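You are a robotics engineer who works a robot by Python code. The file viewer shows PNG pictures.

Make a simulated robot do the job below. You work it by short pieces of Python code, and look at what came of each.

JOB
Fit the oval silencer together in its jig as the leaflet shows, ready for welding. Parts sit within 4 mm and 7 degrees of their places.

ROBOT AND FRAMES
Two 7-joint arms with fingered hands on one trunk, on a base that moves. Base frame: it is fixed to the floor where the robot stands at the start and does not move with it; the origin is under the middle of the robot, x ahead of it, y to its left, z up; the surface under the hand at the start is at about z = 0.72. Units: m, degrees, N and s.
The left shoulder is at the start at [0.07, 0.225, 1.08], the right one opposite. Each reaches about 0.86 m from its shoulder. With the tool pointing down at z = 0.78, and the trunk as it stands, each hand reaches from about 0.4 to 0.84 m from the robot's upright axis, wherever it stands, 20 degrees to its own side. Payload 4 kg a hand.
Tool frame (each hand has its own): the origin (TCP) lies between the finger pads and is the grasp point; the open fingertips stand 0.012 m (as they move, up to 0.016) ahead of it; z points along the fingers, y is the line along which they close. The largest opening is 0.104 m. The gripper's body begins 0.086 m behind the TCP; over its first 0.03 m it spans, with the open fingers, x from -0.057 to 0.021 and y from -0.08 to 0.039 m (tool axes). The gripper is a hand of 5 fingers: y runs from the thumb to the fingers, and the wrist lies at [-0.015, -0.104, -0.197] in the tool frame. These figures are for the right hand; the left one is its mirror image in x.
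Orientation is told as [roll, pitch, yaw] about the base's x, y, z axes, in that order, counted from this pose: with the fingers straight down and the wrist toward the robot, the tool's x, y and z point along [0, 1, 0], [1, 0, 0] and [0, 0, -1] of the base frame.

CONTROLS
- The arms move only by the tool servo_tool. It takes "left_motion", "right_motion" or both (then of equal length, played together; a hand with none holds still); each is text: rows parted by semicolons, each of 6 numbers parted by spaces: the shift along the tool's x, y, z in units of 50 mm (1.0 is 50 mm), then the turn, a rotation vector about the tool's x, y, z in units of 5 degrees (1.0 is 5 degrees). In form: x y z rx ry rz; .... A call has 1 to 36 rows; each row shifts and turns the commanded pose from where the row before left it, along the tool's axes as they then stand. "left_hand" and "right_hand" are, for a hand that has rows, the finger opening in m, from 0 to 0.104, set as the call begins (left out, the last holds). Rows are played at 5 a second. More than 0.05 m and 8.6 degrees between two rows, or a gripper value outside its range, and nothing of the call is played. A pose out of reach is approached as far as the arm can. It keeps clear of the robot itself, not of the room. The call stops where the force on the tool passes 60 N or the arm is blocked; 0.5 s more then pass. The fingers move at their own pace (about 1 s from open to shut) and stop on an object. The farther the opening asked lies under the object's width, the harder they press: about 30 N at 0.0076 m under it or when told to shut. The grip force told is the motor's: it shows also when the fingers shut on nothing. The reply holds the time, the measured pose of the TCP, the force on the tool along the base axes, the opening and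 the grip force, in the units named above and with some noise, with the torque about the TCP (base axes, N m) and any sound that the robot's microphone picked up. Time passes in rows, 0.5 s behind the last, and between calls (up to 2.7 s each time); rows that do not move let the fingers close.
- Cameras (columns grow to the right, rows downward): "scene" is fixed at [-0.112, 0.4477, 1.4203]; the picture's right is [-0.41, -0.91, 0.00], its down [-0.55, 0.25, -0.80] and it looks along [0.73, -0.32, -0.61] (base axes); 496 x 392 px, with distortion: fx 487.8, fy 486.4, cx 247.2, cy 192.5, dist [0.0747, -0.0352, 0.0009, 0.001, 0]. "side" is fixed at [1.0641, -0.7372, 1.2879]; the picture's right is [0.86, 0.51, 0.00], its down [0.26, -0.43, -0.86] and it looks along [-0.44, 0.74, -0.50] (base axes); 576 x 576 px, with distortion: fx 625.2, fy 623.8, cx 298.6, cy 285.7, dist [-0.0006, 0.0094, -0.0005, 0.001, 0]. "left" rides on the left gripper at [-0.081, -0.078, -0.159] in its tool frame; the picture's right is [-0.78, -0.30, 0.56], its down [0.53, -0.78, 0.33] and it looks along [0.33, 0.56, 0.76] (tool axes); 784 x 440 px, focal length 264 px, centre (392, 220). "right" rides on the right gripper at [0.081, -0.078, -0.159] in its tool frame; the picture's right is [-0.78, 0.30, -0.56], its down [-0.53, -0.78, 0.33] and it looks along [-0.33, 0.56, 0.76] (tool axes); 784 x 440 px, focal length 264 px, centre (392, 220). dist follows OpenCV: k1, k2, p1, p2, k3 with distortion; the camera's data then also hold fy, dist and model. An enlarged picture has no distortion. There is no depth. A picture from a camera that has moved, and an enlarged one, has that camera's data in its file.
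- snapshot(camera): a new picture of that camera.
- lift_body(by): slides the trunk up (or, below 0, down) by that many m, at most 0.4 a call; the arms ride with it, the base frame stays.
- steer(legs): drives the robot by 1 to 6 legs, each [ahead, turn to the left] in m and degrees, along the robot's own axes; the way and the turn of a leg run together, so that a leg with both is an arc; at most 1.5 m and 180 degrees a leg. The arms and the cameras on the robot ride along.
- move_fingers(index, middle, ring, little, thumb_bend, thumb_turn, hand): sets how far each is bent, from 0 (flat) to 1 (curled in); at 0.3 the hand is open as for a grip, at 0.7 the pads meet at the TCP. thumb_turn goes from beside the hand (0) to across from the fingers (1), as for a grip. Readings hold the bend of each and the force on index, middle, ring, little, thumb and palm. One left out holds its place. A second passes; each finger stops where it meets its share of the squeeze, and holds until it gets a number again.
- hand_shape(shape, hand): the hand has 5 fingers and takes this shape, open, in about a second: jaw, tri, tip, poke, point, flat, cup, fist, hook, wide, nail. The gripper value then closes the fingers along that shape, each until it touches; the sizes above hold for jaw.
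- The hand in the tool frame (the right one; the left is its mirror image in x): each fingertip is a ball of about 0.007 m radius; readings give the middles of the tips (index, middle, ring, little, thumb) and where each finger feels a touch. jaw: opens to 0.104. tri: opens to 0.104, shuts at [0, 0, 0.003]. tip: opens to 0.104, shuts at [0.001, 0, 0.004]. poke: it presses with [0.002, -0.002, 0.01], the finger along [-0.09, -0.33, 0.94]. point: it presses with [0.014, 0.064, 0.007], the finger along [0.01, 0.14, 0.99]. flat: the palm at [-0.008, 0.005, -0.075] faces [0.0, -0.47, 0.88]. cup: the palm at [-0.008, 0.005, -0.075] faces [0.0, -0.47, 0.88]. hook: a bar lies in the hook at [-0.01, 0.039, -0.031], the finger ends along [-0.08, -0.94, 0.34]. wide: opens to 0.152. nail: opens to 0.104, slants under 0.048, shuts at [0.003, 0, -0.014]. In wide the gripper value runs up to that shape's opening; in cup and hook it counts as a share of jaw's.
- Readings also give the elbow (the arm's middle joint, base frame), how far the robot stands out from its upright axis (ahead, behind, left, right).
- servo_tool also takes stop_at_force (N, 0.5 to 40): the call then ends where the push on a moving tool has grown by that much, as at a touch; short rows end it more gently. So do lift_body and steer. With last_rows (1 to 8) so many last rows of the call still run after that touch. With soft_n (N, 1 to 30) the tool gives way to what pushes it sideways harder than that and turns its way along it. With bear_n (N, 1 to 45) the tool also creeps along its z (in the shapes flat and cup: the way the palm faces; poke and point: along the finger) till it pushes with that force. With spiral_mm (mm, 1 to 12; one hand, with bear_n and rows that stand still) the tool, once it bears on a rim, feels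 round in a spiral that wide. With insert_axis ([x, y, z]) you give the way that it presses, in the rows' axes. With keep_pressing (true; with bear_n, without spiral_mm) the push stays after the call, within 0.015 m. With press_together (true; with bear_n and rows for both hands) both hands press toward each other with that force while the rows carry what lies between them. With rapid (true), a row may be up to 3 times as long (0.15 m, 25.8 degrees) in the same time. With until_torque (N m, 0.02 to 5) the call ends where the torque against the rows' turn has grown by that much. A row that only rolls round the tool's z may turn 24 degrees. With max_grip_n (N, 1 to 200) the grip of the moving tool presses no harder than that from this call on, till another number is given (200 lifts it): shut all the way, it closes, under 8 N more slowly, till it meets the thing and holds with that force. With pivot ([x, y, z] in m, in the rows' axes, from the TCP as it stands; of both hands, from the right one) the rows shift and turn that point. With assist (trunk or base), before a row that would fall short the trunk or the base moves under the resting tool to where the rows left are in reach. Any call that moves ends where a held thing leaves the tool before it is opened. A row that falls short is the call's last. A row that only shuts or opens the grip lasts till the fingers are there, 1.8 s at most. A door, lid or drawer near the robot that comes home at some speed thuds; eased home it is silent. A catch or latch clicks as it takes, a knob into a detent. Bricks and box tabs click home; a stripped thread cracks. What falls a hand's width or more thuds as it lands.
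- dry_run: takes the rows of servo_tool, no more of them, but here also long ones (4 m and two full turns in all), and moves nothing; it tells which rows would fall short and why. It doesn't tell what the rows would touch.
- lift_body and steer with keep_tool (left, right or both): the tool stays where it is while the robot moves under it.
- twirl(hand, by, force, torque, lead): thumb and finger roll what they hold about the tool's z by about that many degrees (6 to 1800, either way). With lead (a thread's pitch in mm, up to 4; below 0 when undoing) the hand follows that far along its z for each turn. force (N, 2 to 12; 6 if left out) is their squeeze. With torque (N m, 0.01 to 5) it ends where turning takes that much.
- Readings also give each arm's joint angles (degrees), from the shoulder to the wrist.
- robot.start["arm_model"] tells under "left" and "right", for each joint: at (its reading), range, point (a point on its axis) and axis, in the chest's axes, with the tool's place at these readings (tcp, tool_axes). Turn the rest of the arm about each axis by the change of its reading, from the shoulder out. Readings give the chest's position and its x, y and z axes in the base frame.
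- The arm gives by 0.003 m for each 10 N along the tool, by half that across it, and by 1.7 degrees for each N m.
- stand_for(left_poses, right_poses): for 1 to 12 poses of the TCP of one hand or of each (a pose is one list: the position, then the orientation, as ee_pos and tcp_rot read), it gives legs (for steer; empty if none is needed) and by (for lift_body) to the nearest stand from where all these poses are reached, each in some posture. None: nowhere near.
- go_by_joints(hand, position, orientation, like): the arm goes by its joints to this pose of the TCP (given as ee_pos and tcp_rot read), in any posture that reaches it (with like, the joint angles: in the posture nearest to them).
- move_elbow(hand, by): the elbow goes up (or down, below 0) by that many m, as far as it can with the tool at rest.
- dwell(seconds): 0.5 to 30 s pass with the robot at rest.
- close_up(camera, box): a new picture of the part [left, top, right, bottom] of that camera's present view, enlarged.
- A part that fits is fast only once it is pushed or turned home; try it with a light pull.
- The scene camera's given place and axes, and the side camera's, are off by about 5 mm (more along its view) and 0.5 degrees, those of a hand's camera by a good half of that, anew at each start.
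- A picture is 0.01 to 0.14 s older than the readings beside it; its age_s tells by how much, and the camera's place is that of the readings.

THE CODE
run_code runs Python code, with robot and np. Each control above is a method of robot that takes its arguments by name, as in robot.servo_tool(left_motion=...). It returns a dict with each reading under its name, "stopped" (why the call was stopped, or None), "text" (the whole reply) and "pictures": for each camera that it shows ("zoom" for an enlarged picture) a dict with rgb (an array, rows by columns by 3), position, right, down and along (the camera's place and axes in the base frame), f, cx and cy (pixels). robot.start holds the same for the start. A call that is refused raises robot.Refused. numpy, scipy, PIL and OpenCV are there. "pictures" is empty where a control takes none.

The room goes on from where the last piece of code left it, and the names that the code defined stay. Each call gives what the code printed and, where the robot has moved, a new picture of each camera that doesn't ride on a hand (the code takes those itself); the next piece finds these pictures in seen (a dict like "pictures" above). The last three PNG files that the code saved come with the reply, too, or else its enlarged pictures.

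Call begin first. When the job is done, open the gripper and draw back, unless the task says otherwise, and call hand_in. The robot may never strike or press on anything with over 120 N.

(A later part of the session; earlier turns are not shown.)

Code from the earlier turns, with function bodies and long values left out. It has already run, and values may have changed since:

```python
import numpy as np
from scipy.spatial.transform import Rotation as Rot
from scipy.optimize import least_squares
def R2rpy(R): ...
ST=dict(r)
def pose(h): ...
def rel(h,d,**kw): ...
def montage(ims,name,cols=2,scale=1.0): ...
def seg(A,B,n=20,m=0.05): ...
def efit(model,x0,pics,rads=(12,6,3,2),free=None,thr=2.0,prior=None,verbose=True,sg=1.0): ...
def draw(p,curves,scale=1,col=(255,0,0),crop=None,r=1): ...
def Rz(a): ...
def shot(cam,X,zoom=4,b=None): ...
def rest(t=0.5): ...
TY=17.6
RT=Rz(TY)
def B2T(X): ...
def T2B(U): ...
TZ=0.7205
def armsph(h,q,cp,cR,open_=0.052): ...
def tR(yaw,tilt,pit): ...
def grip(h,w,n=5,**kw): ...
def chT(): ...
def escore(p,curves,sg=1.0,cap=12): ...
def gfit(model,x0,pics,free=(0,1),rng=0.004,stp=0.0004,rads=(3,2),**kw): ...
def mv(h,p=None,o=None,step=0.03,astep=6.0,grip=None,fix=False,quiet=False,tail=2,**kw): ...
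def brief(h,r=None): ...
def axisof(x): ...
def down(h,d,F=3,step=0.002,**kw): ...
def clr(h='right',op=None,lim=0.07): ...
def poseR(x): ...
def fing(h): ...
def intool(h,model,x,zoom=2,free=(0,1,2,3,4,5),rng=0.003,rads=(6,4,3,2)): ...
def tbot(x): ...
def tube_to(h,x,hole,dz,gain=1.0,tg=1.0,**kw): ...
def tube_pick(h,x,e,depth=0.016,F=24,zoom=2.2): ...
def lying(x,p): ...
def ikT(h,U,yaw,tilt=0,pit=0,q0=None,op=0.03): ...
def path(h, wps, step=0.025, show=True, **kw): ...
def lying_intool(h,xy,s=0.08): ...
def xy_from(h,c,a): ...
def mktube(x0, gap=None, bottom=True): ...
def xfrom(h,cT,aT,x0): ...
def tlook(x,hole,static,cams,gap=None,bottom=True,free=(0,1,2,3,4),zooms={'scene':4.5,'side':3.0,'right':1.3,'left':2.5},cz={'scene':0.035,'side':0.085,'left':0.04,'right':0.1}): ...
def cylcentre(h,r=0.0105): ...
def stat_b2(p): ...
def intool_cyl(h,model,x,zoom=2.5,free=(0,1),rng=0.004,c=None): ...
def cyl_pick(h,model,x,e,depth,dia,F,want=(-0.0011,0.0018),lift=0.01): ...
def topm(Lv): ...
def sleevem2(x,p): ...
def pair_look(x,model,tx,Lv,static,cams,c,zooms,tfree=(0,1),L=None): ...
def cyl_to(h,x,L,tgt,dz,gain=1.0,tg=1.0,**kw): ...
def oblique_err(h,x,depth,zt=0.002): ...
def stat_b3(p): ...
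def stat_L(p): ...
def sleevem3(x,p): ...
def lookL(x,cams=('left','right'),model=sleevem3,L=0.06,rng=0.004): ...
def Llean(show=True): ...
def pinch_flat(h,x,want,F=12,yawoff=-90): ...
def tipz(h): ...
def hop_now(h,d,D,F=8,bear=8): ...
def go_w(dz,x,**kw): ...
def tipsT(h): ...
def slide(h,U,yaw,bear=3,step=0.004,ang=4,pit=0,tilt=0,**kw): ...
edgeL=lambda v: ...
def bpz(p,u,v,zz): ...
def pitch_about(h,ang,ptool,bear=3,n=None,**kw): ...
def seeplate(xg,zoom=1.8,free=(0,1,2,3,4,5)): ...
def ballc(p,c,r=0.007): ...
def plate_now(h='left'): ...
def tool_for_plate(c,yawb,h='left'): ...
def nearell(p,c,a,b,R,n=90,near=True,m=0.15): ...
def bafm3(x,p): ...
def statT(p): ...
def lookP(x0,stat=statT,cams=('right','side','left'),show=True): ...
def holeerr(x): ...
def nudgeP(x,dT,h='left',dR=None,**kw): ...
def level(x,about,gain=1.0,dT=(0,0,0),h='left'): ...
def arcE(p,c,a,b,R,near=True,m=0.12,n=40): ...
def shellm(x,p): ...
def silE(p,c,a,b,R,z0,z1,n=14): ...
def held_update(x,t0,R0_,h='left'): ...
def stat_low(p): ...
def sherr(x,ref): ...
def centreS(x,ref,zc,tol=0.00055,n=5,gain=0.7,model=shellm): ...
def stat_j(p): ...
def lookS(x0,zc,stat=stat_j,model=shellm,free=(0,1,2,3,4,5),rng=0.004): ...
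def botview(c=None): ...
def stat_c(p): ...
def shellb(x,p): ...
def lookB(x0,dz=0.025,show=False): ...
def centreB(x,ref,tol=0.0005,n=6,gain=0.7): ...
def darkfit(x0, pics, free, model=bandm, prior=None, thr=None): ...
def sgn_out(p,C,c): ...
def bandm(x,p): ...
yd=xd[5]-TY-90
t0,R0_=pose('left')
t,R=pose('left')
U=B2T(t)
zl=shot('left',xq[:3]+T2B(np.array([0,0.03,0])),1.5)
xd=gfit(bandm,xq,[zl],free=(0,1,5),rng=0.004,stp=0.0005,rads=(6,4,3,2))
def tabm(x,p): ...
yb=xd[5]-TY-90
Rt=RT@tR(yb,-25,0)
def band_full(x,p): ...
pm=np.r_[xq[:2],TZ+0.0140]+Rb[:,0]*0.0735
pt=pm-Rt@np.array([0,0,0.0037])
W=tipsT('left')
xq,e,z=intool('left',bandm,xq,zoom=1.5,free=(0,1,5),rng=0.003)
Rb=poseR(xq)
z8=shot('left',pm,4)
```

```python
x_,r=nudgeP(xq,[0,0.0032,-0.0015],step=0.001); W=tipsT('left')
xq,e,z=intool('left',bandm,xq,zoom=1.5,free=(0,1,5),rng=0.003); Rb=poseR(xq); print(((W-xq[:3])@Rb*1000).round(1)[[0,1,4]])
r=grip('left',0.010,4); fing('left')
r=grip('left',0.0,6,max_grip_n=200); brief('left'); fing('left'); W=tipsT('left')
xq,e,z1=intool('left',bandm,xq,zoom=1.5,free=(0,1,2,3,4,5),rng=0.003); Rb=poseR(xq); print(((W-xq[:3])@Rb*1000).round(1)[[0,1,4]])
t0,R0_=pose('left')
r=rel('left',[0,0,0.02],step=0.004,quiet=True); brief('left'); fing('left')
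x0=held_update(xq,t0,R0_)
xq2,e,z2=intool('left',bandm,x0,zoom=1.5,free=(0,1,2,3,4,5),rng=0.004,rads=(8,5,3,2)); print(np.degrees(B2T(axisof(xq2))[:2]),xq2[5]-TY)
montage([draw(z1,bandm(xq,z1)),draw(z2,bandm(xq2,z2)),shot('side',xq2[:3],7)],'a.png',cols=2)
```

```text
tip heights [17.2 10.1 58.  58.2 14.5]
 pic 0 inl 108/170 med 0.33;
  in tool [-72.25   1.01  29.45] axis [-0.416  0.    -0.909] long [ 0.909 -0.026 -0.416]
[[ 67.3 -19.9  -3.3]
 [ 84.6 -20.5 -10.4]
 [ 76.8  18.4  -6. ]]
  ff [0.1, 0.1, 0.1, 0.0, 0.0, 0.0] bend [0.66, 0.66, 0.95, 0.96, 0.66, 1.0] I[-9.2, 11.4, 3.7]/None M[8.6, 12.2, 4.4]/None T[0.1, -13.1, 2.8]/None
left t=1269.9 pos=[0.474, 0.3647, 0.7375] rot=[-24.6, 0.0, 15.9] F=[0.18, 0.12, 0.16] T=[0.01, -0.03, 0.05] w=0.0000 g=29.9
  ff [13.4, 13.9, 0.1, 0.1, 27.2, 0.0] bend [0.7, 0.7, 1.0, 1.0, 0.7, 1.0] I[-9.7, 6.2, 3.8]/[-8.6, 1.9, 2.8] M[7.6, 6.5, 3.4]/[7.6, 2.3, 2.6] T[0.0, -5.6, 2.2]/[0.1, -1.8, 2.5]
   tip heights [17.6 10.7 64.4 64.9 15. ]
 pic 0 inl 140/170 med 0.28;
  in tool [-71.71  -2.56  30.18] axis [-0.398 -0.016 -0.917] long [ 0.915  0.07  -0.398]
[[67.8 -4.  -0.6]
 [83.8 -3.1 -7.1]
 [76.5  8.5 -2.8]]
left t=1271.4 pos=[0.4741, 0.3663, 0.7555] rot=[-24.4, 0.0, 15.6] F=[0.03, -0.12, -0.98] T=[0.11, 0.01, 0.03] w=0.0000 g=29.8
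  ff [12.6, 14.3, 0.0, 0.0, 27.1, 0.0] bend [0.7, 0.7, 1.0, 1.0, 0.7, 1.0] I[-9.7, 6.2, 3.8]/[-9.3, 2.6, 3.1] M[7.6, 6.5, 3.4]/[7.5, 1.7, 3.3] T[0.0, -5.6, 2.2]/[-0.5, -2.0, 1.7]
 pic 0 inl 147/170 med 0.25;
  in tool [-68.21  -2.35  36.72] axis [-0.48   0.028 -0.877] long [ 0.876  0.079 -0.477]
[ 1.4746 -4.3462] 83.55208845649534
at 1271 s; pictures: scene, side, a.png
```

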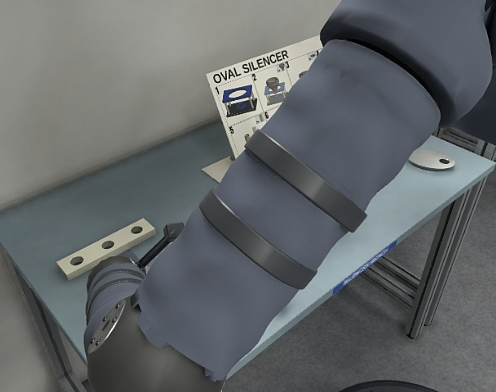

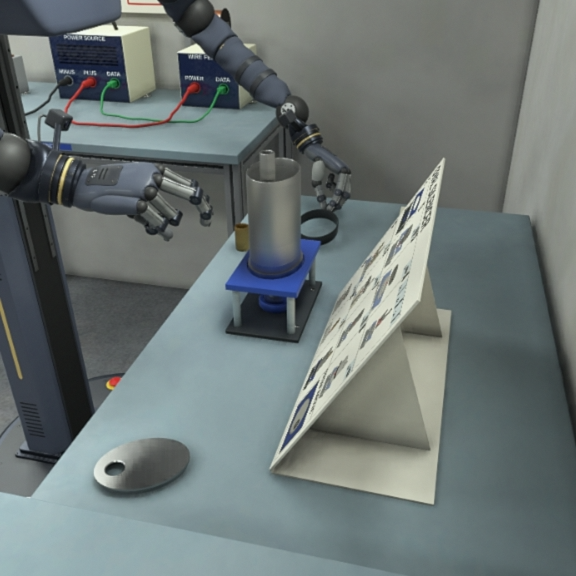

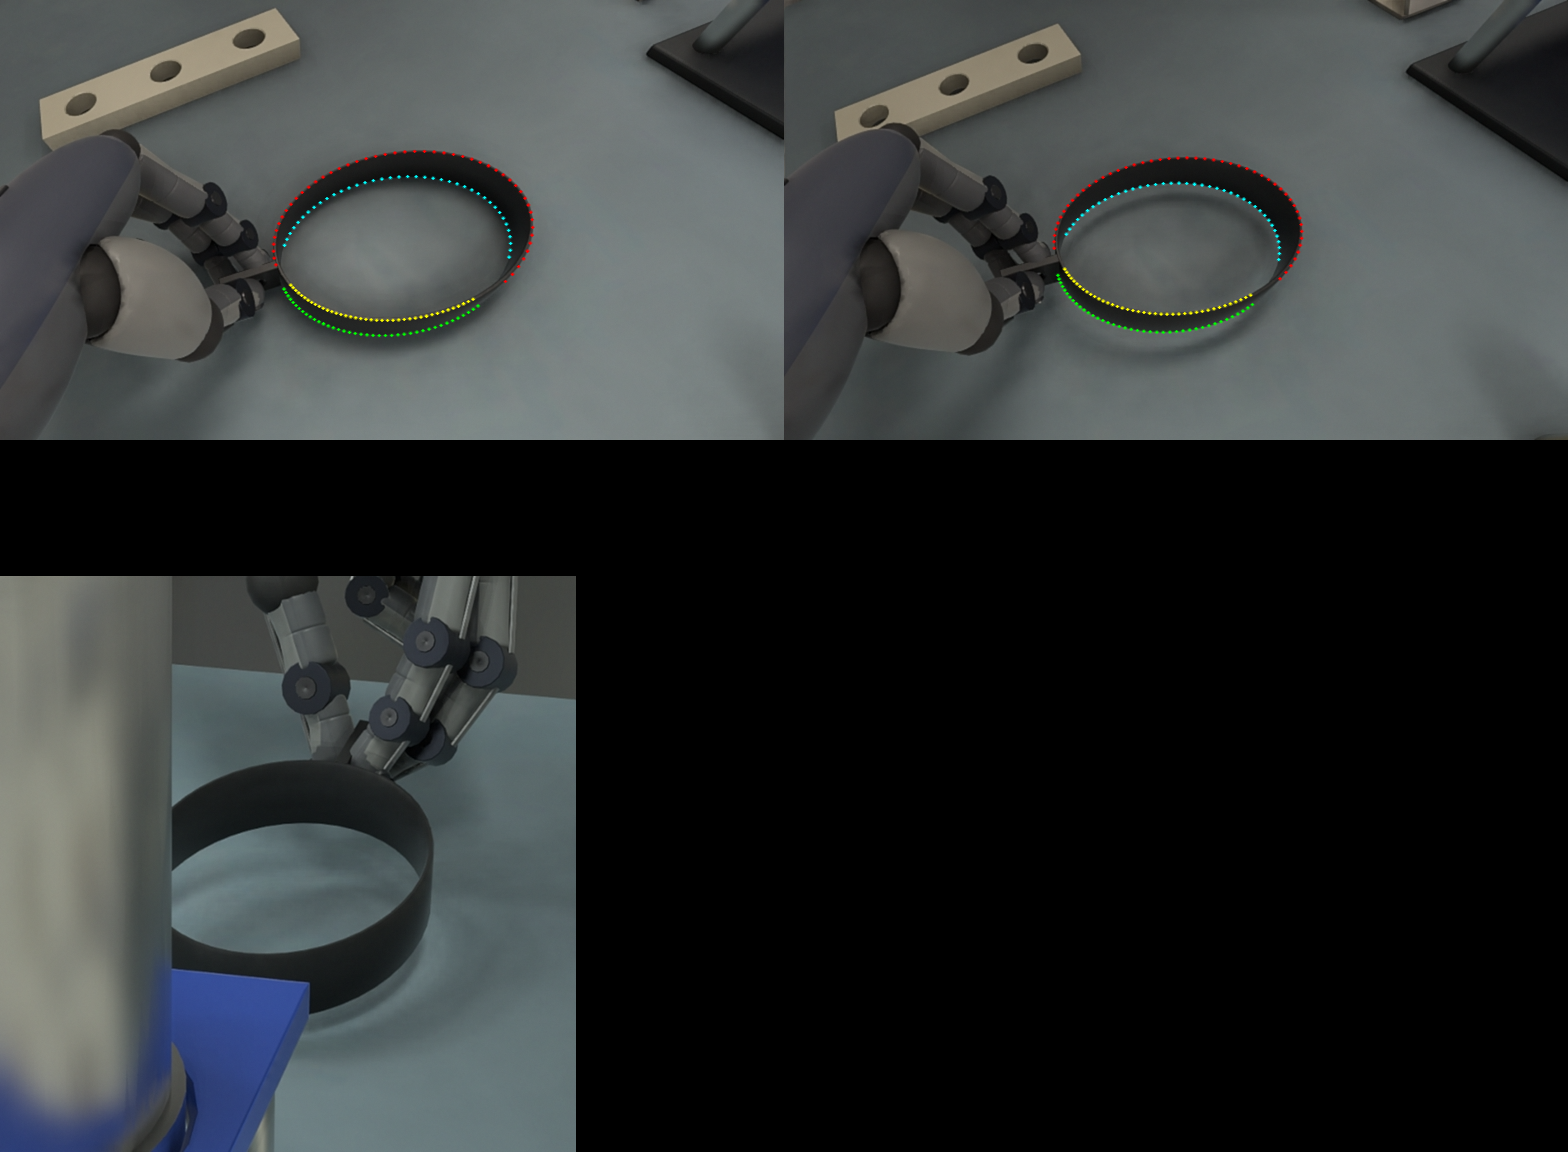

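```python
for i in range(2):
    r=rest(3); 
    xq2,e,z2=intool('left',bandm,xq2,zoom=1.5,free=(0,1,2,3,4,5),rng=0.002,rads=(5,3,2)); print(np.degrees(B2T(axisof(xq2))[:2]),xq2[5]-TY)
fing('left'); W=tipsT('left'); print(((W-xq2[:3])@poseR(xq2)*1000).round(1)[[0,1,4]])
montage([shot('left',pose('left')[0],6)],'a.png',cols=1)
```

```text
pic 0 inl 153/170 med 0.25;
  in tool [-68.54  -0.97  35.48] axis [-0.484  0.033 -0.875] long [ 0.874  0.065 -0.481]
[ 1.7825 -4.587 ] 84.62372065969129
 pic 0 inl 152/170 med 0.26;
  in tool [-68.03   2.65  36.29] axis [-0.497  0.065 -0.865] long [ 0.867  0.016 -0.497]
[ 3.5469 -5.5796] 87.58152453742849
  ff [13.9, 13.7, 0.0, 0.1, 27.8, 0.0] bend [0.7, 0.71, 1.0, 1.0, 0.7, 1.0] I[-8.1, 6.4, 3.8]/[-9.0, 1.6, 2.8] M[7.6, 6.5, 3.4]/[7.1, 0.9, 4.0] T[-1.0, -7.1, 2.4]/[-1.5, -2.1, 2.0]
   tip heights [35.3 29.2 85.4 85.  33.6]
[[68.2 -2.8 -1.5]
 [82.  -3.2 -8.9]
 [74.8 10.6 -4.6]]
at 1277 s; pictures: scene, side, a.png
```

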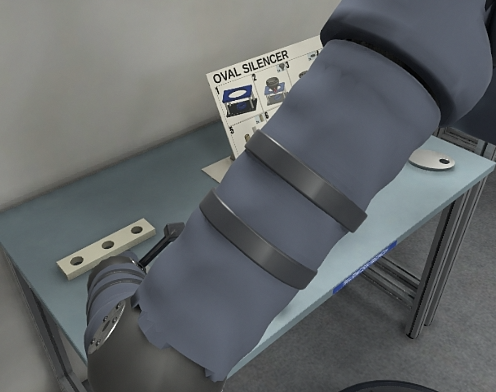

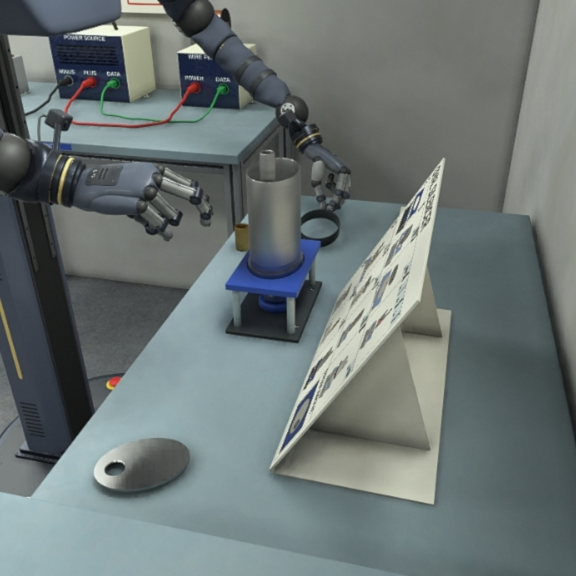

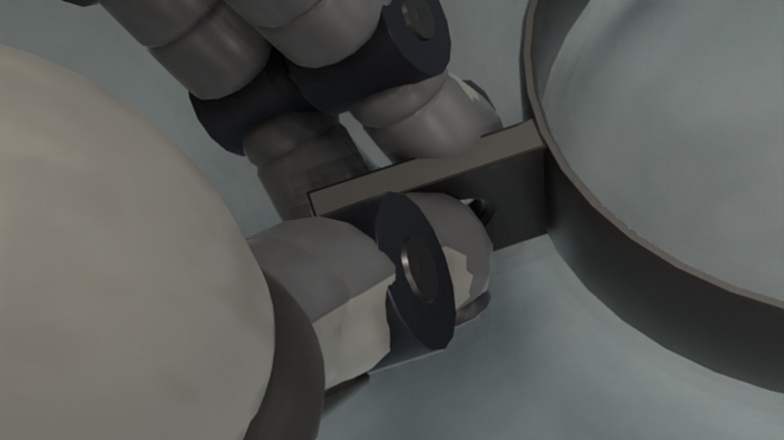

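```python
r=down('left',0.017,F=2,step=0.002)
r=grip('left',0.022,5); brief('left')
x0=xq.copy(); x0[2]=0.741; x0[3:5]=0
xq,e,z=intool('left',bandm,x0,zoom=1.5,free=(0,1,5),rng=0.005); Rb=poseR(xq); print(xq[5]-TY)
Rt=RT@tR(xq[5]-TY-90,-15,0)
def tabgoal(xq,dz=0.0118,dist=0.0730):
    return np.r_[xq[:2],TZ+dz]+poseR(xq)[:,0]*dist-Rt@np.array([0,0,0.0037])
r=mv('left',tabgoal(xq)+[0,0,0.003],Rt,step=0.003,quiet=True); brief('left'); clr('left')
for i in range(4):
    xq,e,z=intool('left',bandm,xq,zoom=1.5,free=(0,1,5),rng=0.003); W=tipsT('left'); P=((W-xq[:3])@poseR(xq)*1000); print(P.round(1)[[0,1,4]])
    d=tabgoal(xq)-pose('left')[0]
    if np.hypot(d[0],d[1])<0.0012 and abs(d[2])<0.001 or i==3: break
    r=mv('left',pose('left')[0]+d*[0.5,0.5,0.8],Rt,step=0.001,quiet=True)
brief('left'); fing('left')
montage([draw(z,bandm(xq,z)),shot('left',pose('left')[0],5)],'a.png',cols=2)
```

```text
left t=1279.5 pos=[0.4751, 0.3663, 0.7396] rot=[-24.6, 0.0, 15.8] F=[1.0, 0.0, -0.4] T=[0.01, -0.02, 0.0] w=0.0001 g=30.2
left t=1281.5 pos=[0.4751, 0.3662, 0.7394] rot=[-24.6, 0.0, 15.8] F=[-0.08, -0.02, -0.12] T=[0.0, 0.02, -0.01] w=0.0240 g=0.0
 pic 0 inl 104/170 med 0.25;
  in tool [-70.61  -0.7   30.57] axis [-0.416  0.    -0.909] long [ 0.909 -0.022 -0.416]
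89.43558926390372
left t=1282.5 pos=[0.4735, 0.3619, 0.7387] rot=[-15.3, -0.1, 16.7] F=[-0.14, 0.44, 0.22] T=[0.01, 0.01, -0.03] w=0.0241 g=0.0
  T [0.5608 0.2018 0.7387] elbow [0.2  0.34 1.08] q [-2, 43, -30, 84, 42, -23, 22] {'table': (0.005, 1)}
 pic 0 inl 94/170 med 0.47;
  in tool [-70.51   1.26  16.91] axis [-0.264  0.002 -0.965] long [ 0.965  0.001 -0.264]
   tip heights [16.3 12.  64.7 68.4 15.5]
[[ 63.8 -17.2  -4.2]
 [ 80.8 -16.7  -8.5]
 [ 71.4  19.4  -5. ]]
 pic 0 inl 108/170 med 0.37;
  in tool [-72.35  -1.22  15.56] axis [-0.259 -0.005 -0.966] long [ 0.966  0.01  -0.259]
   tip heights [14.7 10.5 63.5 67.3 14.3]
[[ 65.4 -19.   -5.8]
 [ 82.5 -18.3 -10. ]
 [ 72.7  17.7  -6.2]]
 pic 0 inl 95/170 med 0.29;
  in tool [-73.34   0.07  14.63] axis [-0.25   0.002 -0.968] long [ 0.968  0.026 -0.25 ]
   tip heights [14.2 10.2 63.3 67.2 13.6]
[[ 66.4 -16.7  -6.3]
 [ 83.5 -15.8 -10.3]
 [ 73.2  20.1  -6.9]]
 pic 0 inl 97/170 med 0.29;
  in tool [-70.98   0.32  12.96] axis [-0.262  0.    -0.965] long [ 0.965  0.013 -0.262]
   tip heights [12.4  8.2 60.9 64.7 11.8]
[[ 63.4 -17.4  -8.1]
 [ 80.5 -16.7 -12.3]
 [ 70.6  19.3  -8.7]]
left t=1285.4 pos=[0.4738, 0.3614, 0.7349] rot=[-15.2, 0.0, 16.7] F=[-0.23, -0.45, 0.03] T=[0.0, -0.01, 0.01] w=0.0241 g=0.1
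  ff [0.1, 0.1, 0.1, 0.1, 0.0, 0.0] bend [0.62, 0.62, 0.95, 0.96, 0.61, 1.0] I[-7.9, 18.5, 4.2]/None M[9.7, 18.0, 3.8]/None T[-0.3, -18.1, 2.8]/None
at 1285 s; pictures: scene, side, a.png
```

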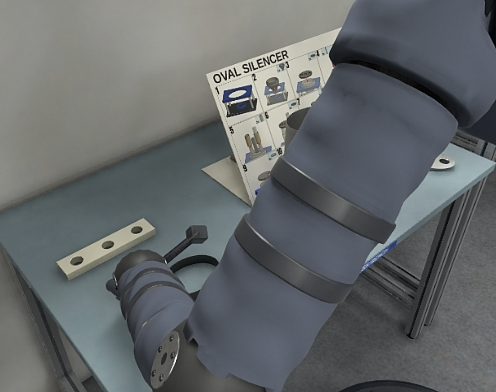

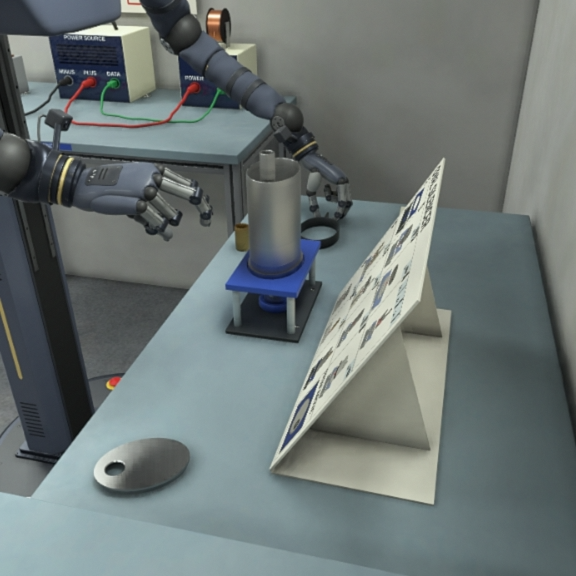

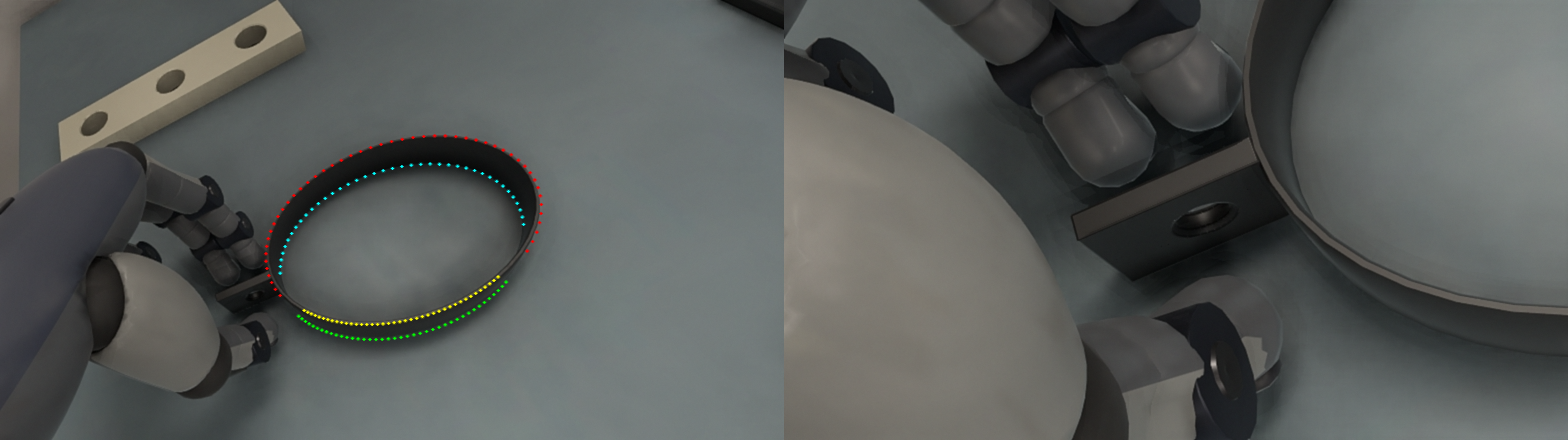

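```python
r=grip('left',0.010,4)
r=grip('left',0.0,6,max_grip_n=24); brief('left'); fing('left')
t0,R0_=pose('left')
r=rel('left',[0,0,0.022],step=0.004,quiet=True); brief('left'); fing('left')
x0=held_update(xq,t0,R0_)
xq2,e,z2=intool('left',bandm,x0,zoom=1.5,free=(0,1,2,3,4,5),rng=0.004,rads=(8,5,3,2)); print(np.degrees(B2T(axisof(xq2))[:2]),xq2[5]-TY)
for i in range(3):
    r=rest(2); 
    xq2,e,z2=intool('left',bandm,xq2,zoom=1.5,free=(0,1,2,3,4,5),rng=0.002,rads=(5,3,2)); print(np.degrees(B2T(axisof(xq2))[:2]),xq2[5]-TY)
fing('left'); W=tipsT('left'); print(((W-xq2[:3])@poseR(xq2)*1000).round(1)[[0,1,4]])
montage([draw(z2,bandm(xq2,z2)),shot('left',pose('left')[0],6)],'a.png',cols=2)
```

```text
left t=1289.1 pos=[0.4739, 0.3619, 0.7348] rot=[-15.2, -0.2, 16.8] F=[0.24, 0.31, -0.02] T=[0.03, -0.06, -0.02] w=0.0051 g=16.5
  ff [6.1, 6.9, 0.0, 0.0, 12.8, 0.0] bend [0.71, 0.71, 1.0, 1.0, 0.69, 1.0] I[-8.1, 7.2, 2.7]/[-7.9, 1.5, 2.5] M[8.8, 7.1, 1.5]/[8.7, 2.4, 1.8] T[-1.3, -6.3, 0.6]/[0.1, -2.0, -1.3]
left t=1290.9 pos=[0.4739, 0.3622, 0.7563] rot=[-15.0, -0.1, 16.7] F=[0.03, 0.25, -0.84] T=[0.03, -0.05, -0.01] w=0.0024 g=23.4
  ff [9.4, 11.4, 0.0, 0.1, 23.3, 0.0] bend [0.71, 0.71, 1.0, 1.0, 0.69, 1.0] I[-6.8, 6.5, 2.8]/[-7.8, 2.7, 1.7] M[6.1, 5.2, 2.0]/[5.5, 1.1, 1.7] T[-1.6, -3.7, 0.8]/[-0.2, -0.9, 0.1]
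 pic 0 inl 156/170 med 0.19;
  in tool [-69.83   1.34  21.8 ] axis [-0.384  0.28  -0.88 ] long [ 0.922  0.058 -0.383]
[15.8101 -8.4298] 86.84912176531037
 pic 0 inl 157/170 med 0.18;
  in tool [-69.63   0.74  21.9 ] axis [-0.384  0.286 -0.878] long [ 0.922  0.066 -0.382]
[16.1477 -8.2954] 86.39592191377037
 pic 0 inl 154/170 med 0.15;
  in tool [-68.85   0.12  21.66] axis [-0.386  0.281 -0.879] long [ 0.922  0.079 -0.379]
[15.8545 -8.5057] 85.50477006514774
 pic 0 inl 157/170 med 0.18;
  in tool [-68.63  -0.05  21.66] axis [-0.385  0.28  -0.879] long [ 0.922  0.078 -0.379]
[15.8161 -8.4597] 85.59180540505832
  ff [9.0, 10.8, 0.0, 0.0, 23.4, 0.0] bend [0.71, 0.71, 1.0, 1.0, 0.7, 1.0] I[-6.8, 6.5, 2.8]/[-8.1, 1.9, 2.1] M[7.9, 5.0, 1.9]/[8.0, 0.9, 1.2] T[-0.5, -4.1, 1.7]/[0.1, -2.4, 0.1]
   tip heights [34.9 31.9 93.5 94.9 34.3]
[[ 64.7  -3.2  -5.4]
 [ 78.4  -2.  -10.7]
 [ 70.1   7.   -9.8]]
at 1297 s; pictures: scene, side, a.png
```

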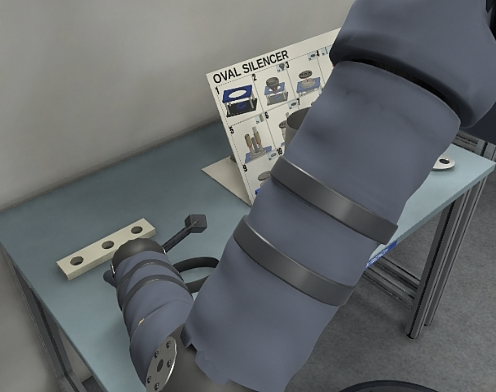

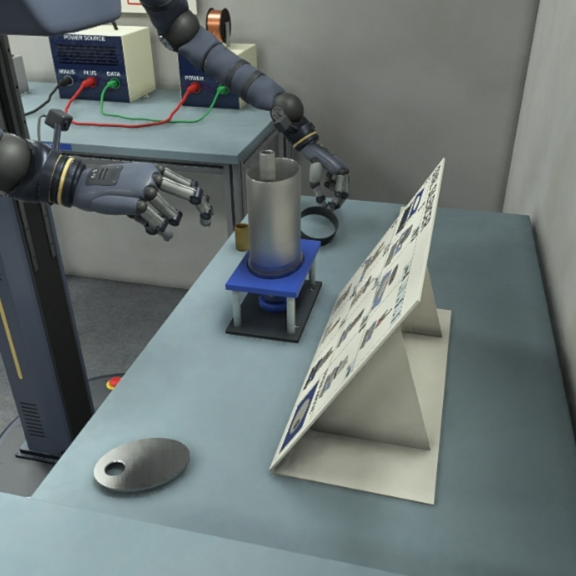

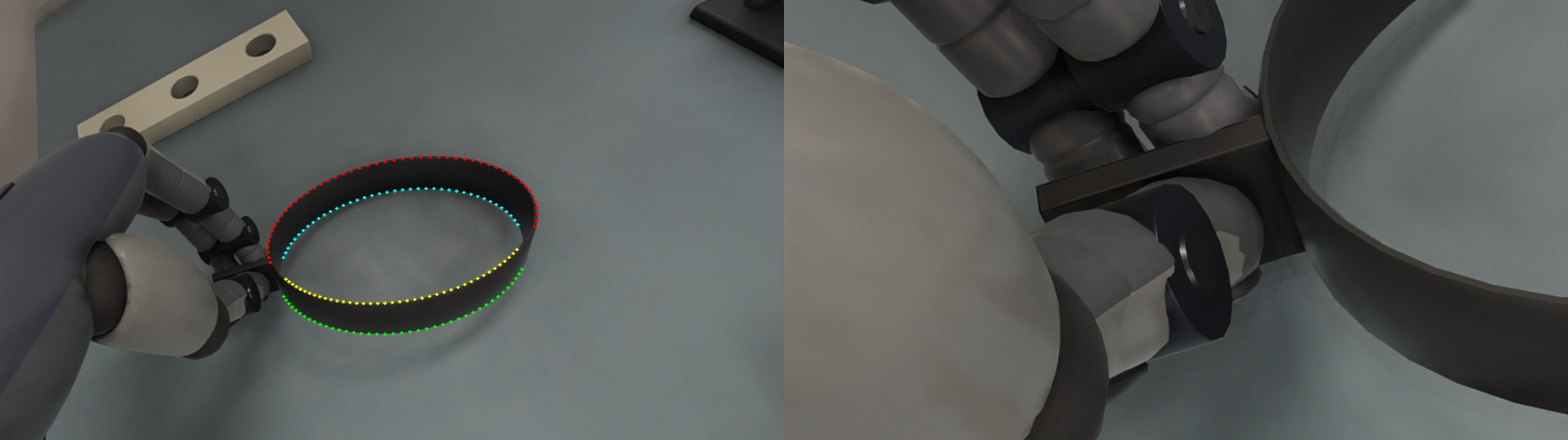

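```python
t0,R0_=pose('left')
r=rel('left',[0,0,0.020],step=0.004,quiet=True); brief('left'); fing('left')
x0=held_update(xq2,t0,R0_)
xq2,e,z2=intool('left',bandm,x0,zoom=1.5,free=(0,1,2,3,4,5),rng=0.004,rads=(8,5,3,2)); print(np.degrees(B2T(axisof(xq2))[:2]),xq2[5]-TY)
for i in range(3):
    r=rest(2); 
    xq2,e,z2=intool('left',bandm,xq2,zoom=1.5,free=(0,1,2,3,4,5),rng=0.002,rads=(5,3,2)); print(np.degrees(B2T(axisof(xq2))[:2]),xq2[5]-TY)
fing('left')
montage([draw(z2,bandm(xq2,z2)),shot('side',xq2[:3],7)],'a.png',cols=2)
```

```text
left t=1298.3 pos=[0.4735, 0.362, 0.776] rot=[-15.1, -0.1, 16.9] F=[-0.44, 0.1, -1.09] T=[0.12, 0.03, -0.01] w=0.0028 g=23.3
  ff [9.9, 10.8, 0.0, 0.0, 28.3, 0.0] bend [0.71, 0.71, 1.0, 1.0, 0.7, 1.0] I[-6.8, 6.5, 2.8]/[-8.1, 2.7, 2.6] M[7.9, 5.0, 1.9]/[8.3, 0.8, 1.6] T[0.4, -4.1, 1.5]/[1.4, -1.8, 0.8]
 pic 0 inl 161/170 med 0.17;
  in tool [-67.49  -1.37  27.32] axis [-0.461  0.264 -0.847] long [ 0.885  0.076 -0.459]
[ 14.8708 -13.0604] 86.62750287092834
 pic 0 inl 153/170 med 0.17;
  in tool [-67.51  -1.07  27.46] axis [-0.462  0.265 -0.847] long [ 0.885  0.071 -0.461]
[ 14.8486 -13.0802] 86.6314901366814
 pic 0 inl 157/170 med 0.17;
  in tool [-67.51  -1.07  27.44] axis [-0.462  0.264 -0.846] long [ 0.884  0.07  -0.461]
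[ 14.8332 -13.1085] 86.68387670866218
 pic 0 inl 165/170 med 0.16;
  in tool [-67.25   0.13  28.79] axis [-0.47   0.266 -0.842] long [ 0.879  0.053 -0.474]
[ 14.8923 -13.5944] 87.74795922698021
  ff [10.0, 10.5, 0.0, 0.0, 28.7, 0.0] bend [0.71, 0.71, 1.0, 1.0, 0.7, 1.0] I[-6.8, 6.5, 2.8]/[-8.2, 2.6, 2.9] M[7.9, 5.0, 1.9]/[7.8, 0.4, 1.0] T[0.0, -4.5, 1.7]/[-0.1, -2.7, 1.3]
at 1304 s; pictures: scene, side, a.png
```

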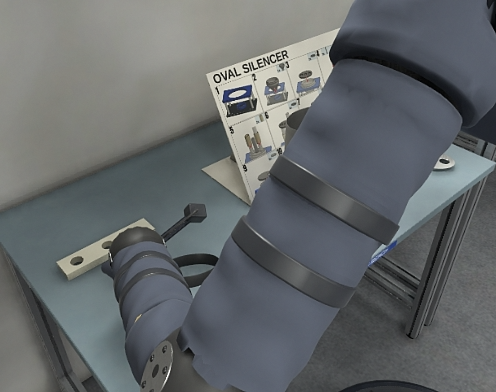

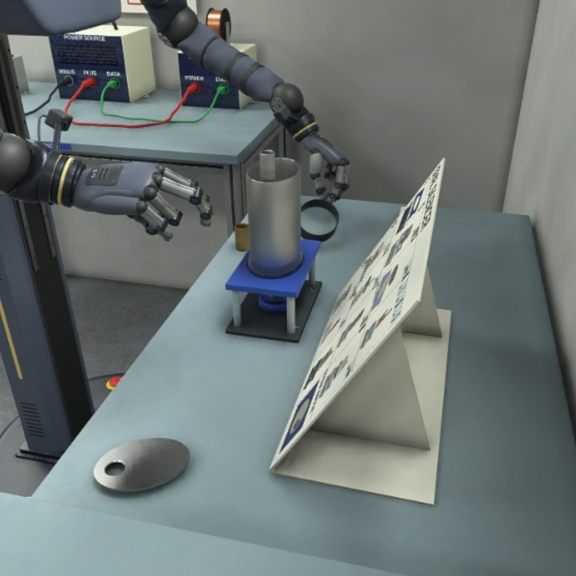

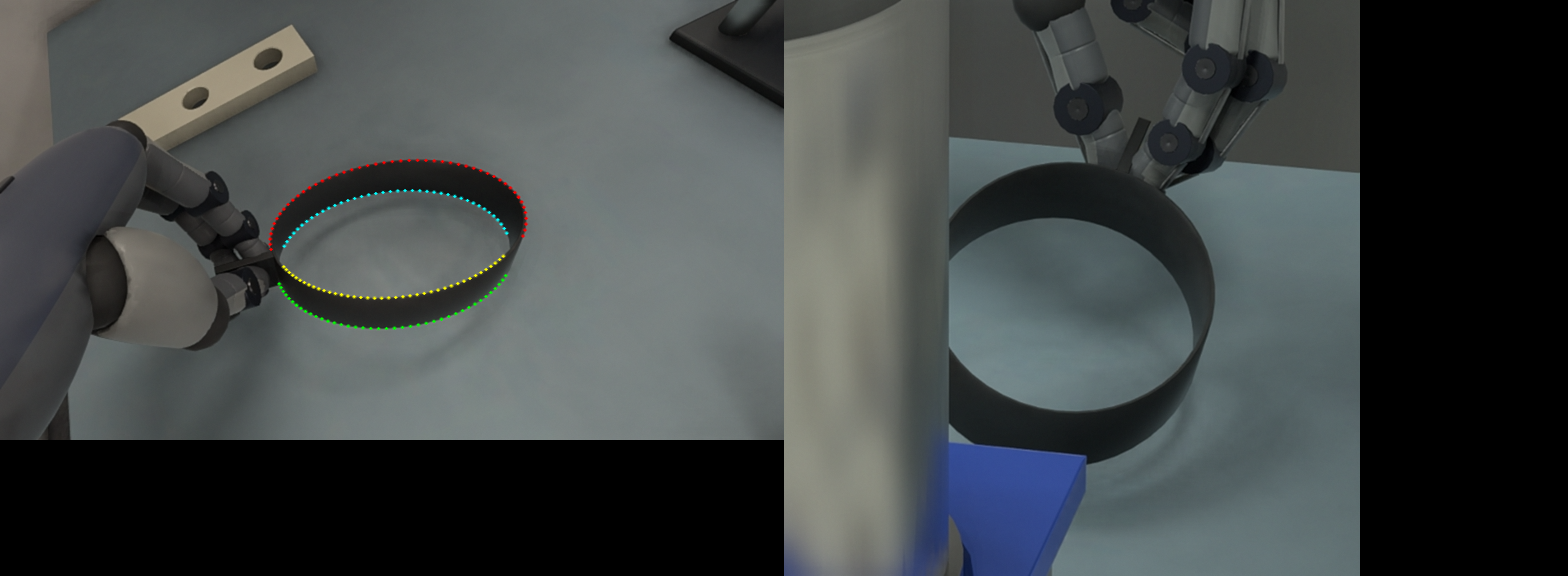

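```python
def tool_for(x,c,yaw,h='left',lean=(0,0)):
    t,R=pose(h); e=R.T@(x[:3]-t); M=R.T@poseR(x)
    l=T2B(np.array([lean[0],lean[1],0.])); Rp=Rot.from_rotvec(np.radians(np.cross([0,0,1.],l))).as_matrix()@Rz(yaw)
    Rn=Rp@M.T; return np.array(c)-Rn@e,Rn
yS=106.2
q=np.array(ST['left_joint angles'])
for cT in [(0.57,0.05,0.78),(0.547,0.0,1.04),(0.5467,-0.1583,1.04),(0.5467,-0.1583,0.98),(0.5467,-0.1583,0.837)]:
    p,Rn=tool_for(xq2,T2B(np.array(cT)),yS); rp=R2rpy(RT.T@Rn)
    q=ikT('left',B2T(p),rp[2],rp[0],rp[1],q,op=0.005)
t0,R0_=pose('left')
p,Rn=tool_for(xq2,T2B(np.array([0.57,0.04,0.785])),yS)
r=path('left',[(B2T(p),Rn)],step=0.006); brief('left'); fing('left')
x0=held_update(xq2,t0,R0_)
xq3,e,z2=intool('left',bandm,x0,zoom=1.5,free=(0,1,2,3,4,5),rng=0.004,rads=(8,5,3,2)); print(np.degrees(B2T(axisof(xq3))[:2]),xq3[5]-TY)
montage([draw(z2,bandm(xq3,z2))],'a.png',cols=1)
```

```text
[0.57  0.123 0.773] 1.7624769572064445 -29.167281963014826 -15.40585844697105 q [ -6.  40. -34.  86.  24.  -2.  43.] e 0.0000 elb [0.18 0.33 1.07] {'table': (0.037, 4)}
[0.547 0.073 1.033] 1.7624769572064445 -29.167281963014826 -15.40585844697105 q [ -2.  64. -30. 137.  12. -41.  79.] e 0.0000 elb [0.2  0.42 1.17] {}
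[ 0.546 -0.086  1.033] 1.7624769572064445 -29.167281963014826 -15.40585844697105 q [ 10.  27. -47. 134.  -4. -68.  68.] e 0.0000 elb [0.26 0.26 1.04] {}
[ 0.546 -0.086  0.973] 1.7624769572064445 -29.167281963014826 -15.40585844697105 q [  4.  28. -48. 126. -10. -56.  71.] e 0.0000 elb [0.23 0.27 1.03] {'shellJ': (0.006, 0)}
[ 0.546 -0.086  0.83 ] 1.7624769572064445 -29.167281963014826 -15.40585844697105 q [ -2.  24. -48. 101. -26. -32.  81.] e 0.0000 elb [0.19 0.24 1.02] {'jig': (0.004, 4), 'cone': (0.002, 0), 'shellJ': (0.001, 0)}
  T [0.5703 0.1126 0.7799] elbow [0.17 0.32 1.06] q [-8, 37, -29, 88, 40, -5, 23] {'table': (0.046, 4)}
left t=1308.2 pos=[0.5096, 0.2798, 0.7799] rot=[-29.1, -15.6, 19.3] F=[0.17, 0.21, -1.4] T=[0.09, 0.03, 0.01] w=0.0021 g=23.8
  ff [8.5, 7.8, 0.1, 0.1, 27.0, 0.0] bend [0.71, 0.7, 1.0, 1.0, 0.7, 1.0] I[-6.8, 6.5, 2.8]/[-7.3, 1.4, 0.4] M[10.1, 7.0, 4.3]/[10.9, 3.6, 3.0] T[-0.1, -3.4, 1.1]/[2.9, -1.2, 0.7]
 pic 0 inl 31/170 med 0.42;
  in tool [-66.26 -13.63  21.53] axis [-0.573  0.202 -0.794] long [ 0.804 -0.047 -0.592]
[-3.6661 -6.6641] 96.05166276720229
at 1308 s; pictures: scene, side, a.png
```

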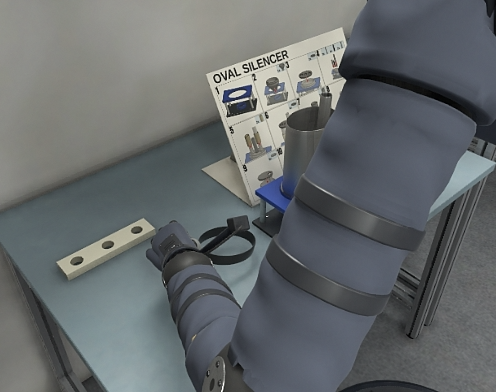

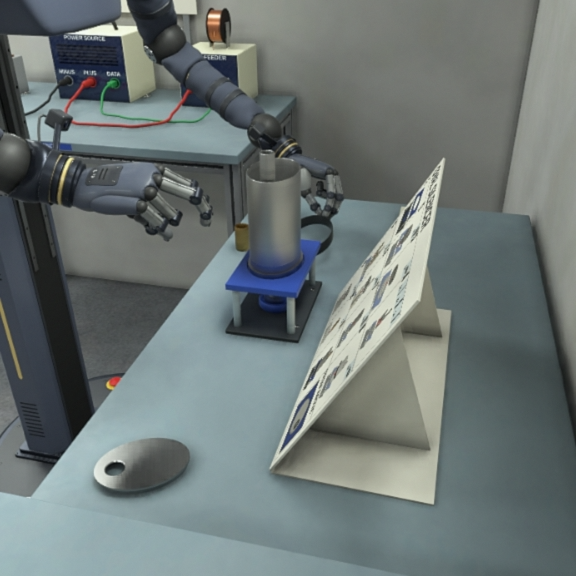

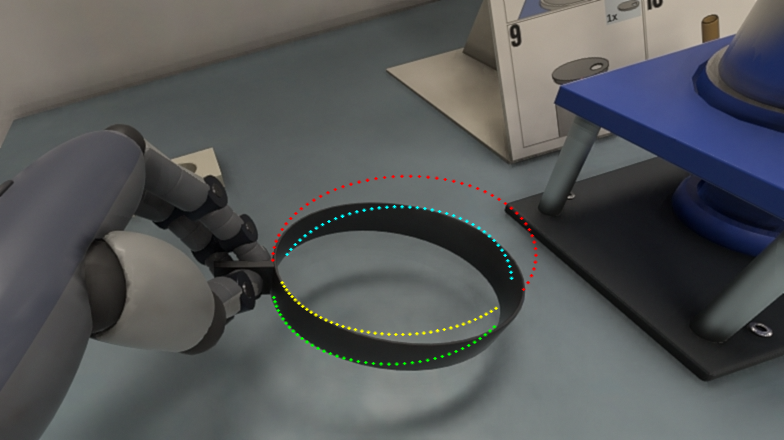

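```python
def multifit(model,x0,pics,pivot,yaws=(-20,-10,0,10,20),tl=(-12,0,12),free=(0,1,2,3,4,5),top=4):
    C=[]
    for dy in yaws:
        for a in tl:
            for b in tl:
                dR=Rot.from_euler('xyz',[a,b,dy],degrees=True).as_matrix(); x=x0.copy(); x[:3]=pivot+dR@(x0[:3]-pivot); Rw_=dR@poseR(x0)
                x[3:6]=least_squares(lambda v:(poseR(np.r_[x[:3],v,x[6:]])-Rw_).ravel(),[0,0,x0[5]+dy]).x
                try: x=efit(model,x,pics,free=free,rads=(14,7),verbose=False)
                except Exception: continue
                C.append((sum(escore(p,model(x,p),1.5) for p in pics),x))
    C.sort(key=lambda c:-c[0])
    return efit(model,C[0][1],pics,free=free,rads=(5,3,2))
xq3=multifit(bandm,x0,[z2],pose('left')[0],yaws=(-20,-10,0),tl=(-8,8)); print(B2T(xq3[:3]),np.degrees(B2T(axisof(xq3))[:2]),xq3[5]-TY)
montage([draw(z2,bandm(xq3,z2)),shot('left',pose('left')[0],6)],'a.png',cols=2)
```

```text
pic 0 inl 154/170 med 0.17;
[0.5596 0.0434 0.7702] [ -3.8491 -11.1239] 77.81346198936305
at 1308 s; pictures: a.png
```

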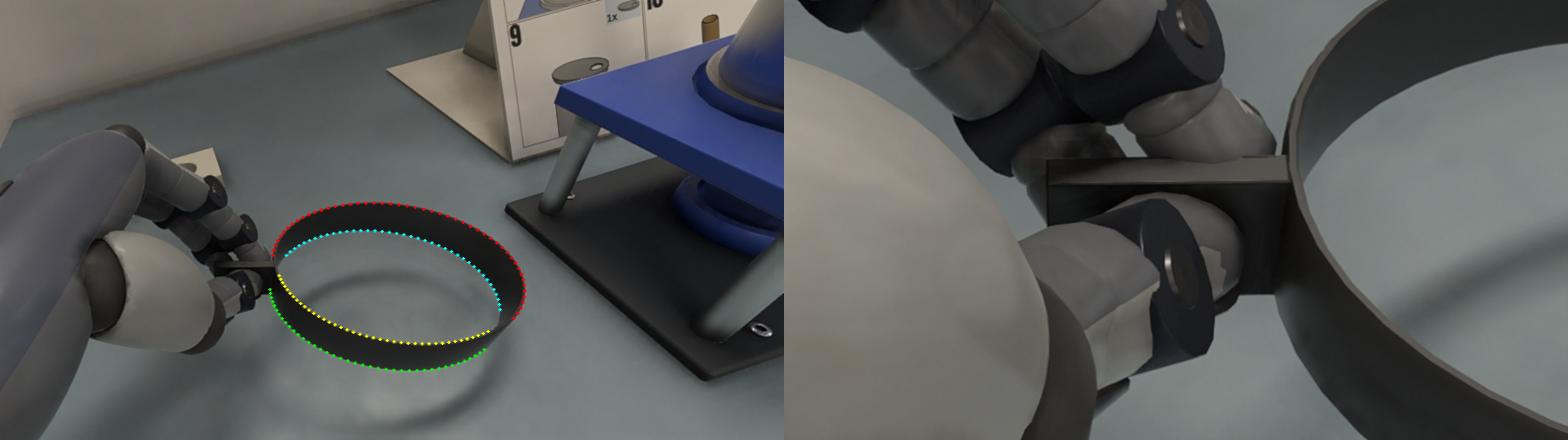

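```python
t,R=pose('left'); U=B2T(t)
r=path('left',[(U+[0,0.03,-0.012],R)],step=0.005)
r=down('left',0.030,F=2,step=0.002); fing('left'); tipsT('left')
r=grip('left',0.024,5); brief('left')
t,R=pose('left'); U=B2T(t)
r=path('left',[(U+[0,0.004,0.035],R),((0.56,0.075,0.80),-8,0,0)],step=0.012,grip=None) if False else path('left',[(U+[0,0.004,0.035],R),((0.56,0.075,0.80),-8,0,0)],step=0.012)
r=grip('left',0.104,4)
x0=xq3.copy(); x0[:3]=T2B(np.array([0.5596,0.073,0.741])); x0[3:5]=0
z=shot('left',x0[:3],1.5)
xd=multifit(bandm,x0,[z],x0[:3],yaws=(-10,0,10),tl=(0,),free=(0,1,5)); print(B2T(xd[:3]),xd[5]-TY)
montage([draw(z,bandm(xd,z)+tabm(xd,z))],'a.png',cols=1)
```

```text
T [0.571  0.1422 0.7666] elbow [0.19 0.34 1.08] q [-4, 43, -38, 83, 44, 3, 26] {'table': (0.033, 1)}
left t=1314.3 pos=[0.5004, 0.308, 0.7359] rot=[-29.5, -15.5, 19.5] F=[-0.2, -0.1, -0.2] T=[-0.11, 0.0, -0.02] w=0.0007 g=23.6
  ff [9.0, 10.6, 0.1, 0.0, 31.6, 0.1] bend [0.71, 0.71, 1.0, 1.0, 0.7, 1.0] I[-7.2, 5.8, 2.3]/[-7.8, 0.4, 2.0] M[9.2, 5.1, 3.2]/[9.3, 0.8, 2.2] T[-1.2, -4.5, 1.7]/[-0.4, -2.9, 3.2]
   tip heights [18.4  9.7 58.6 56.5 13.3]
left t=1316.4 pos=[0.5025, 0.307, 0.7372] rot=[-29.4, -15.6, 19.4] F=[0.25, 0.25, 1.34] T=[0.01, 0.01, 0.02] w=0.0255 g=0.0
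  T [0.5709 0.1459 0.7715] elbow [0.19 0.35 1.09] q [-4, 44, -37, 84, 44, 2, 27] {'table': (0.035, 4)}
  T [0.5614 0.0751 0.8004] elbow [0.18 0.23 1.02] q [-6, 20, -23, 104, 3, -55, 22] {'table': (0.068, 0)}
 pic 0 inl 98/170 med 0.22;
[0.5654 0.0691 0.741 ] 82.80928340706731
at 1325 s; pictures: scene, side, a.png
```

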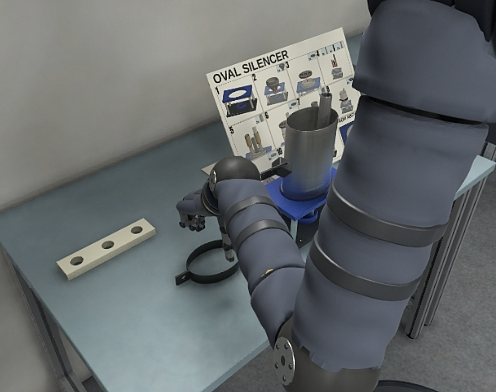

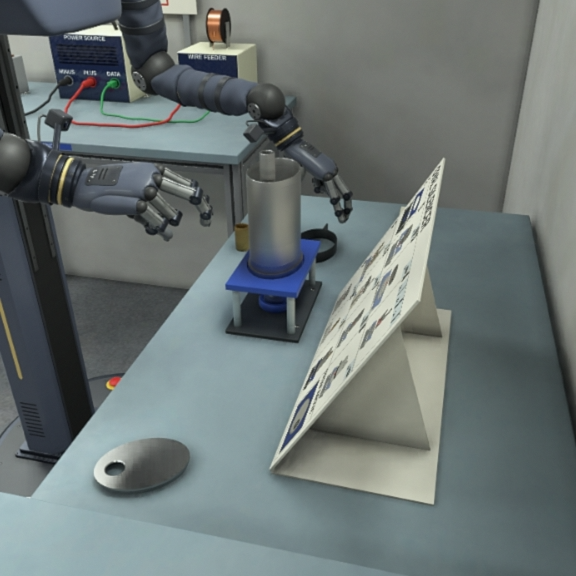

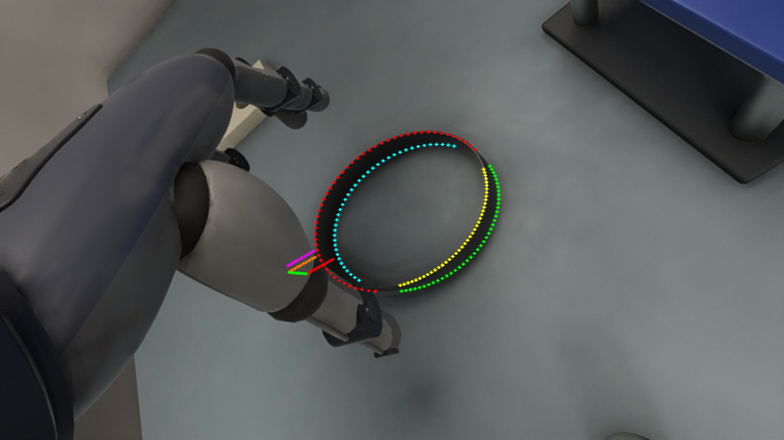

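```python
r=path('left',[((0.56,0.20,0.90),-8,-10,0),((0.55,0.28,1.0),-8,-25,0)],step=0.03)
print('right pick')
q0=[50,30,-80,90,30,-80,70]
for U in [(0.565,0.069,0.737),(0.565,0.069,0.85),(0.565,0.03,1.05),(0.547,-0.158,1.05),(0.547,-0.158,0.96)]:
    q0=ikT('right',U,-7 if U[1]>0 else -1.5,0,0,q0,op=0.05)
qr=q0
print('left tab')
q0=np.array(ST['left_joint angles'])
for ln in (-45,-55,-65):
    for zz in (0.955,0.83):
        ql=ikT('left',(0.5487,-0.083,zz),-1.5,ln,0,q0,op=0.012)
        Sr=armsph('right',qr,*chT(),0.05)[0]; Sl=armsph('left',ql,*chT(),0.012)[0]
        D=np.linalg.norm(Sl[:,None,:3]-Sr[None,:,:3],axis=2)-Sl[:,None,3]-Sr[None,:,3]; print('    gap',D.min().round(3),np.unravel_index(D.argmin(),D.shape))
```

```text
T [0.5587 0.2006 0.8998] elbow [0.16 0.36 1.09] q [-11, 44, -6, 114, 42, -54, 15] {}
  T [0.5507 0.2801 1.0011] elbow [0.15 0.41 1.16] q [-20, 58, 17, 108, 84, -57, 1] {}
right pick
[0.565 0.069 0.737] -7 0 0 q [ 31. -20. -82.  39. -10. -63.  94.] e 0.0000 elb [ 0.35 -0.19  1.07] {'table': (0.005, 1)}
[0.565 0.069 0.85 ] -7 0 0 q [ 38. -12. -83.  69.  -1. -85.  89.] e 0.0000 elb [ 0.39 -0.23  1.08] {}
[0.565 0.03  1.05 ] -7 0 0 q [ 84.  -5. -99.  98.  48. -96. 112.] e 0.0002 elb [ 0.52 -0.27  1.29] {}
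[ 0.547 -0.158  1.05 ] -1.5 0 0 q [  86.   30. -104.  131.   41.  -90.  107.] e 0.0000 elb [ 0.49 -0.47  1.3 ] {}
[ 0.547 -0.158  0.96 ] -1.5 0 0 q [ 55.  32. -90. 123.  18. -92.  91.] e 0.0000 elb [ 0.43 -0.48  1.16] {'tubeL': (-0.002, 3), 'shellJ': (0.007, 4)}
left tab
[ 0.549 -0.083  0.955] -1.5 -45 0 q [  9.  35. -44. 119.  23. -43.  69.] e 0.0000 elb [0.25 0.3  1.06] {'shellJ': (0.007, 0)}
    gap -0.005 (np.int64(14), np.int64(15))
[ 0.549 -0.083  0.83 ] -1.5 -45 0 q [  6.  30. -49.  97.  22. -23.  62.] e 0.0000 elb [0.23 0.28 1.04] {'jig': (0.002, 1), 'cone': (0.006, 0), 'shellJ': (0.007, 0)}
    gap 0.065 (np.int64(15), np.int64(14))
[ 0.549 -0.083  0.955] -1.5 -55 0 q [  6.  37. -42. 115.  33. -30.  65.] e 0.0000 elb [0.23 0.31 1.06] {'shellJ': (0.008, 0)}
    gap 0.025 (np.int64(14), np.int64(15))
[ 0.549 -0.083  0.83 ] -1.5 -55 0 q [  6.  31. -49.  91.  52. -11.  39.] e 0.0000 elb [0.23 0.28 1.04] {'jig': (0.002, 1), 'cone': (0.007, 0), 'shellJ': (0.007, 0)}
    gap 0.094 (np.int64(15), np.int64(14))
[ 0.549 -0.083  0.955] -1.5 -65 0 q [  7.  39. -46. 110.  46. -15.  58.] e 0.0000 elb [0.23 0.32 1.07] {'shellJ': (0.008, 0)}
    gap 0.053 (np.int64(0), np.int64(0))
[ 0.549 -0.083  0.83 ] -1.5 -65 0 q [ -5.  17. -26.  84.  95. -27. -16.] e 0.0000 elb [0.18 0.22 1.01] {'jig': (0.001, 1), 'cone': (0.009, 4), 'shellJ': (0.008, 0)}
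    gap 0.121 (np.int64(0), np.int64(0))
at 1329 s; pictures: scene, side
```

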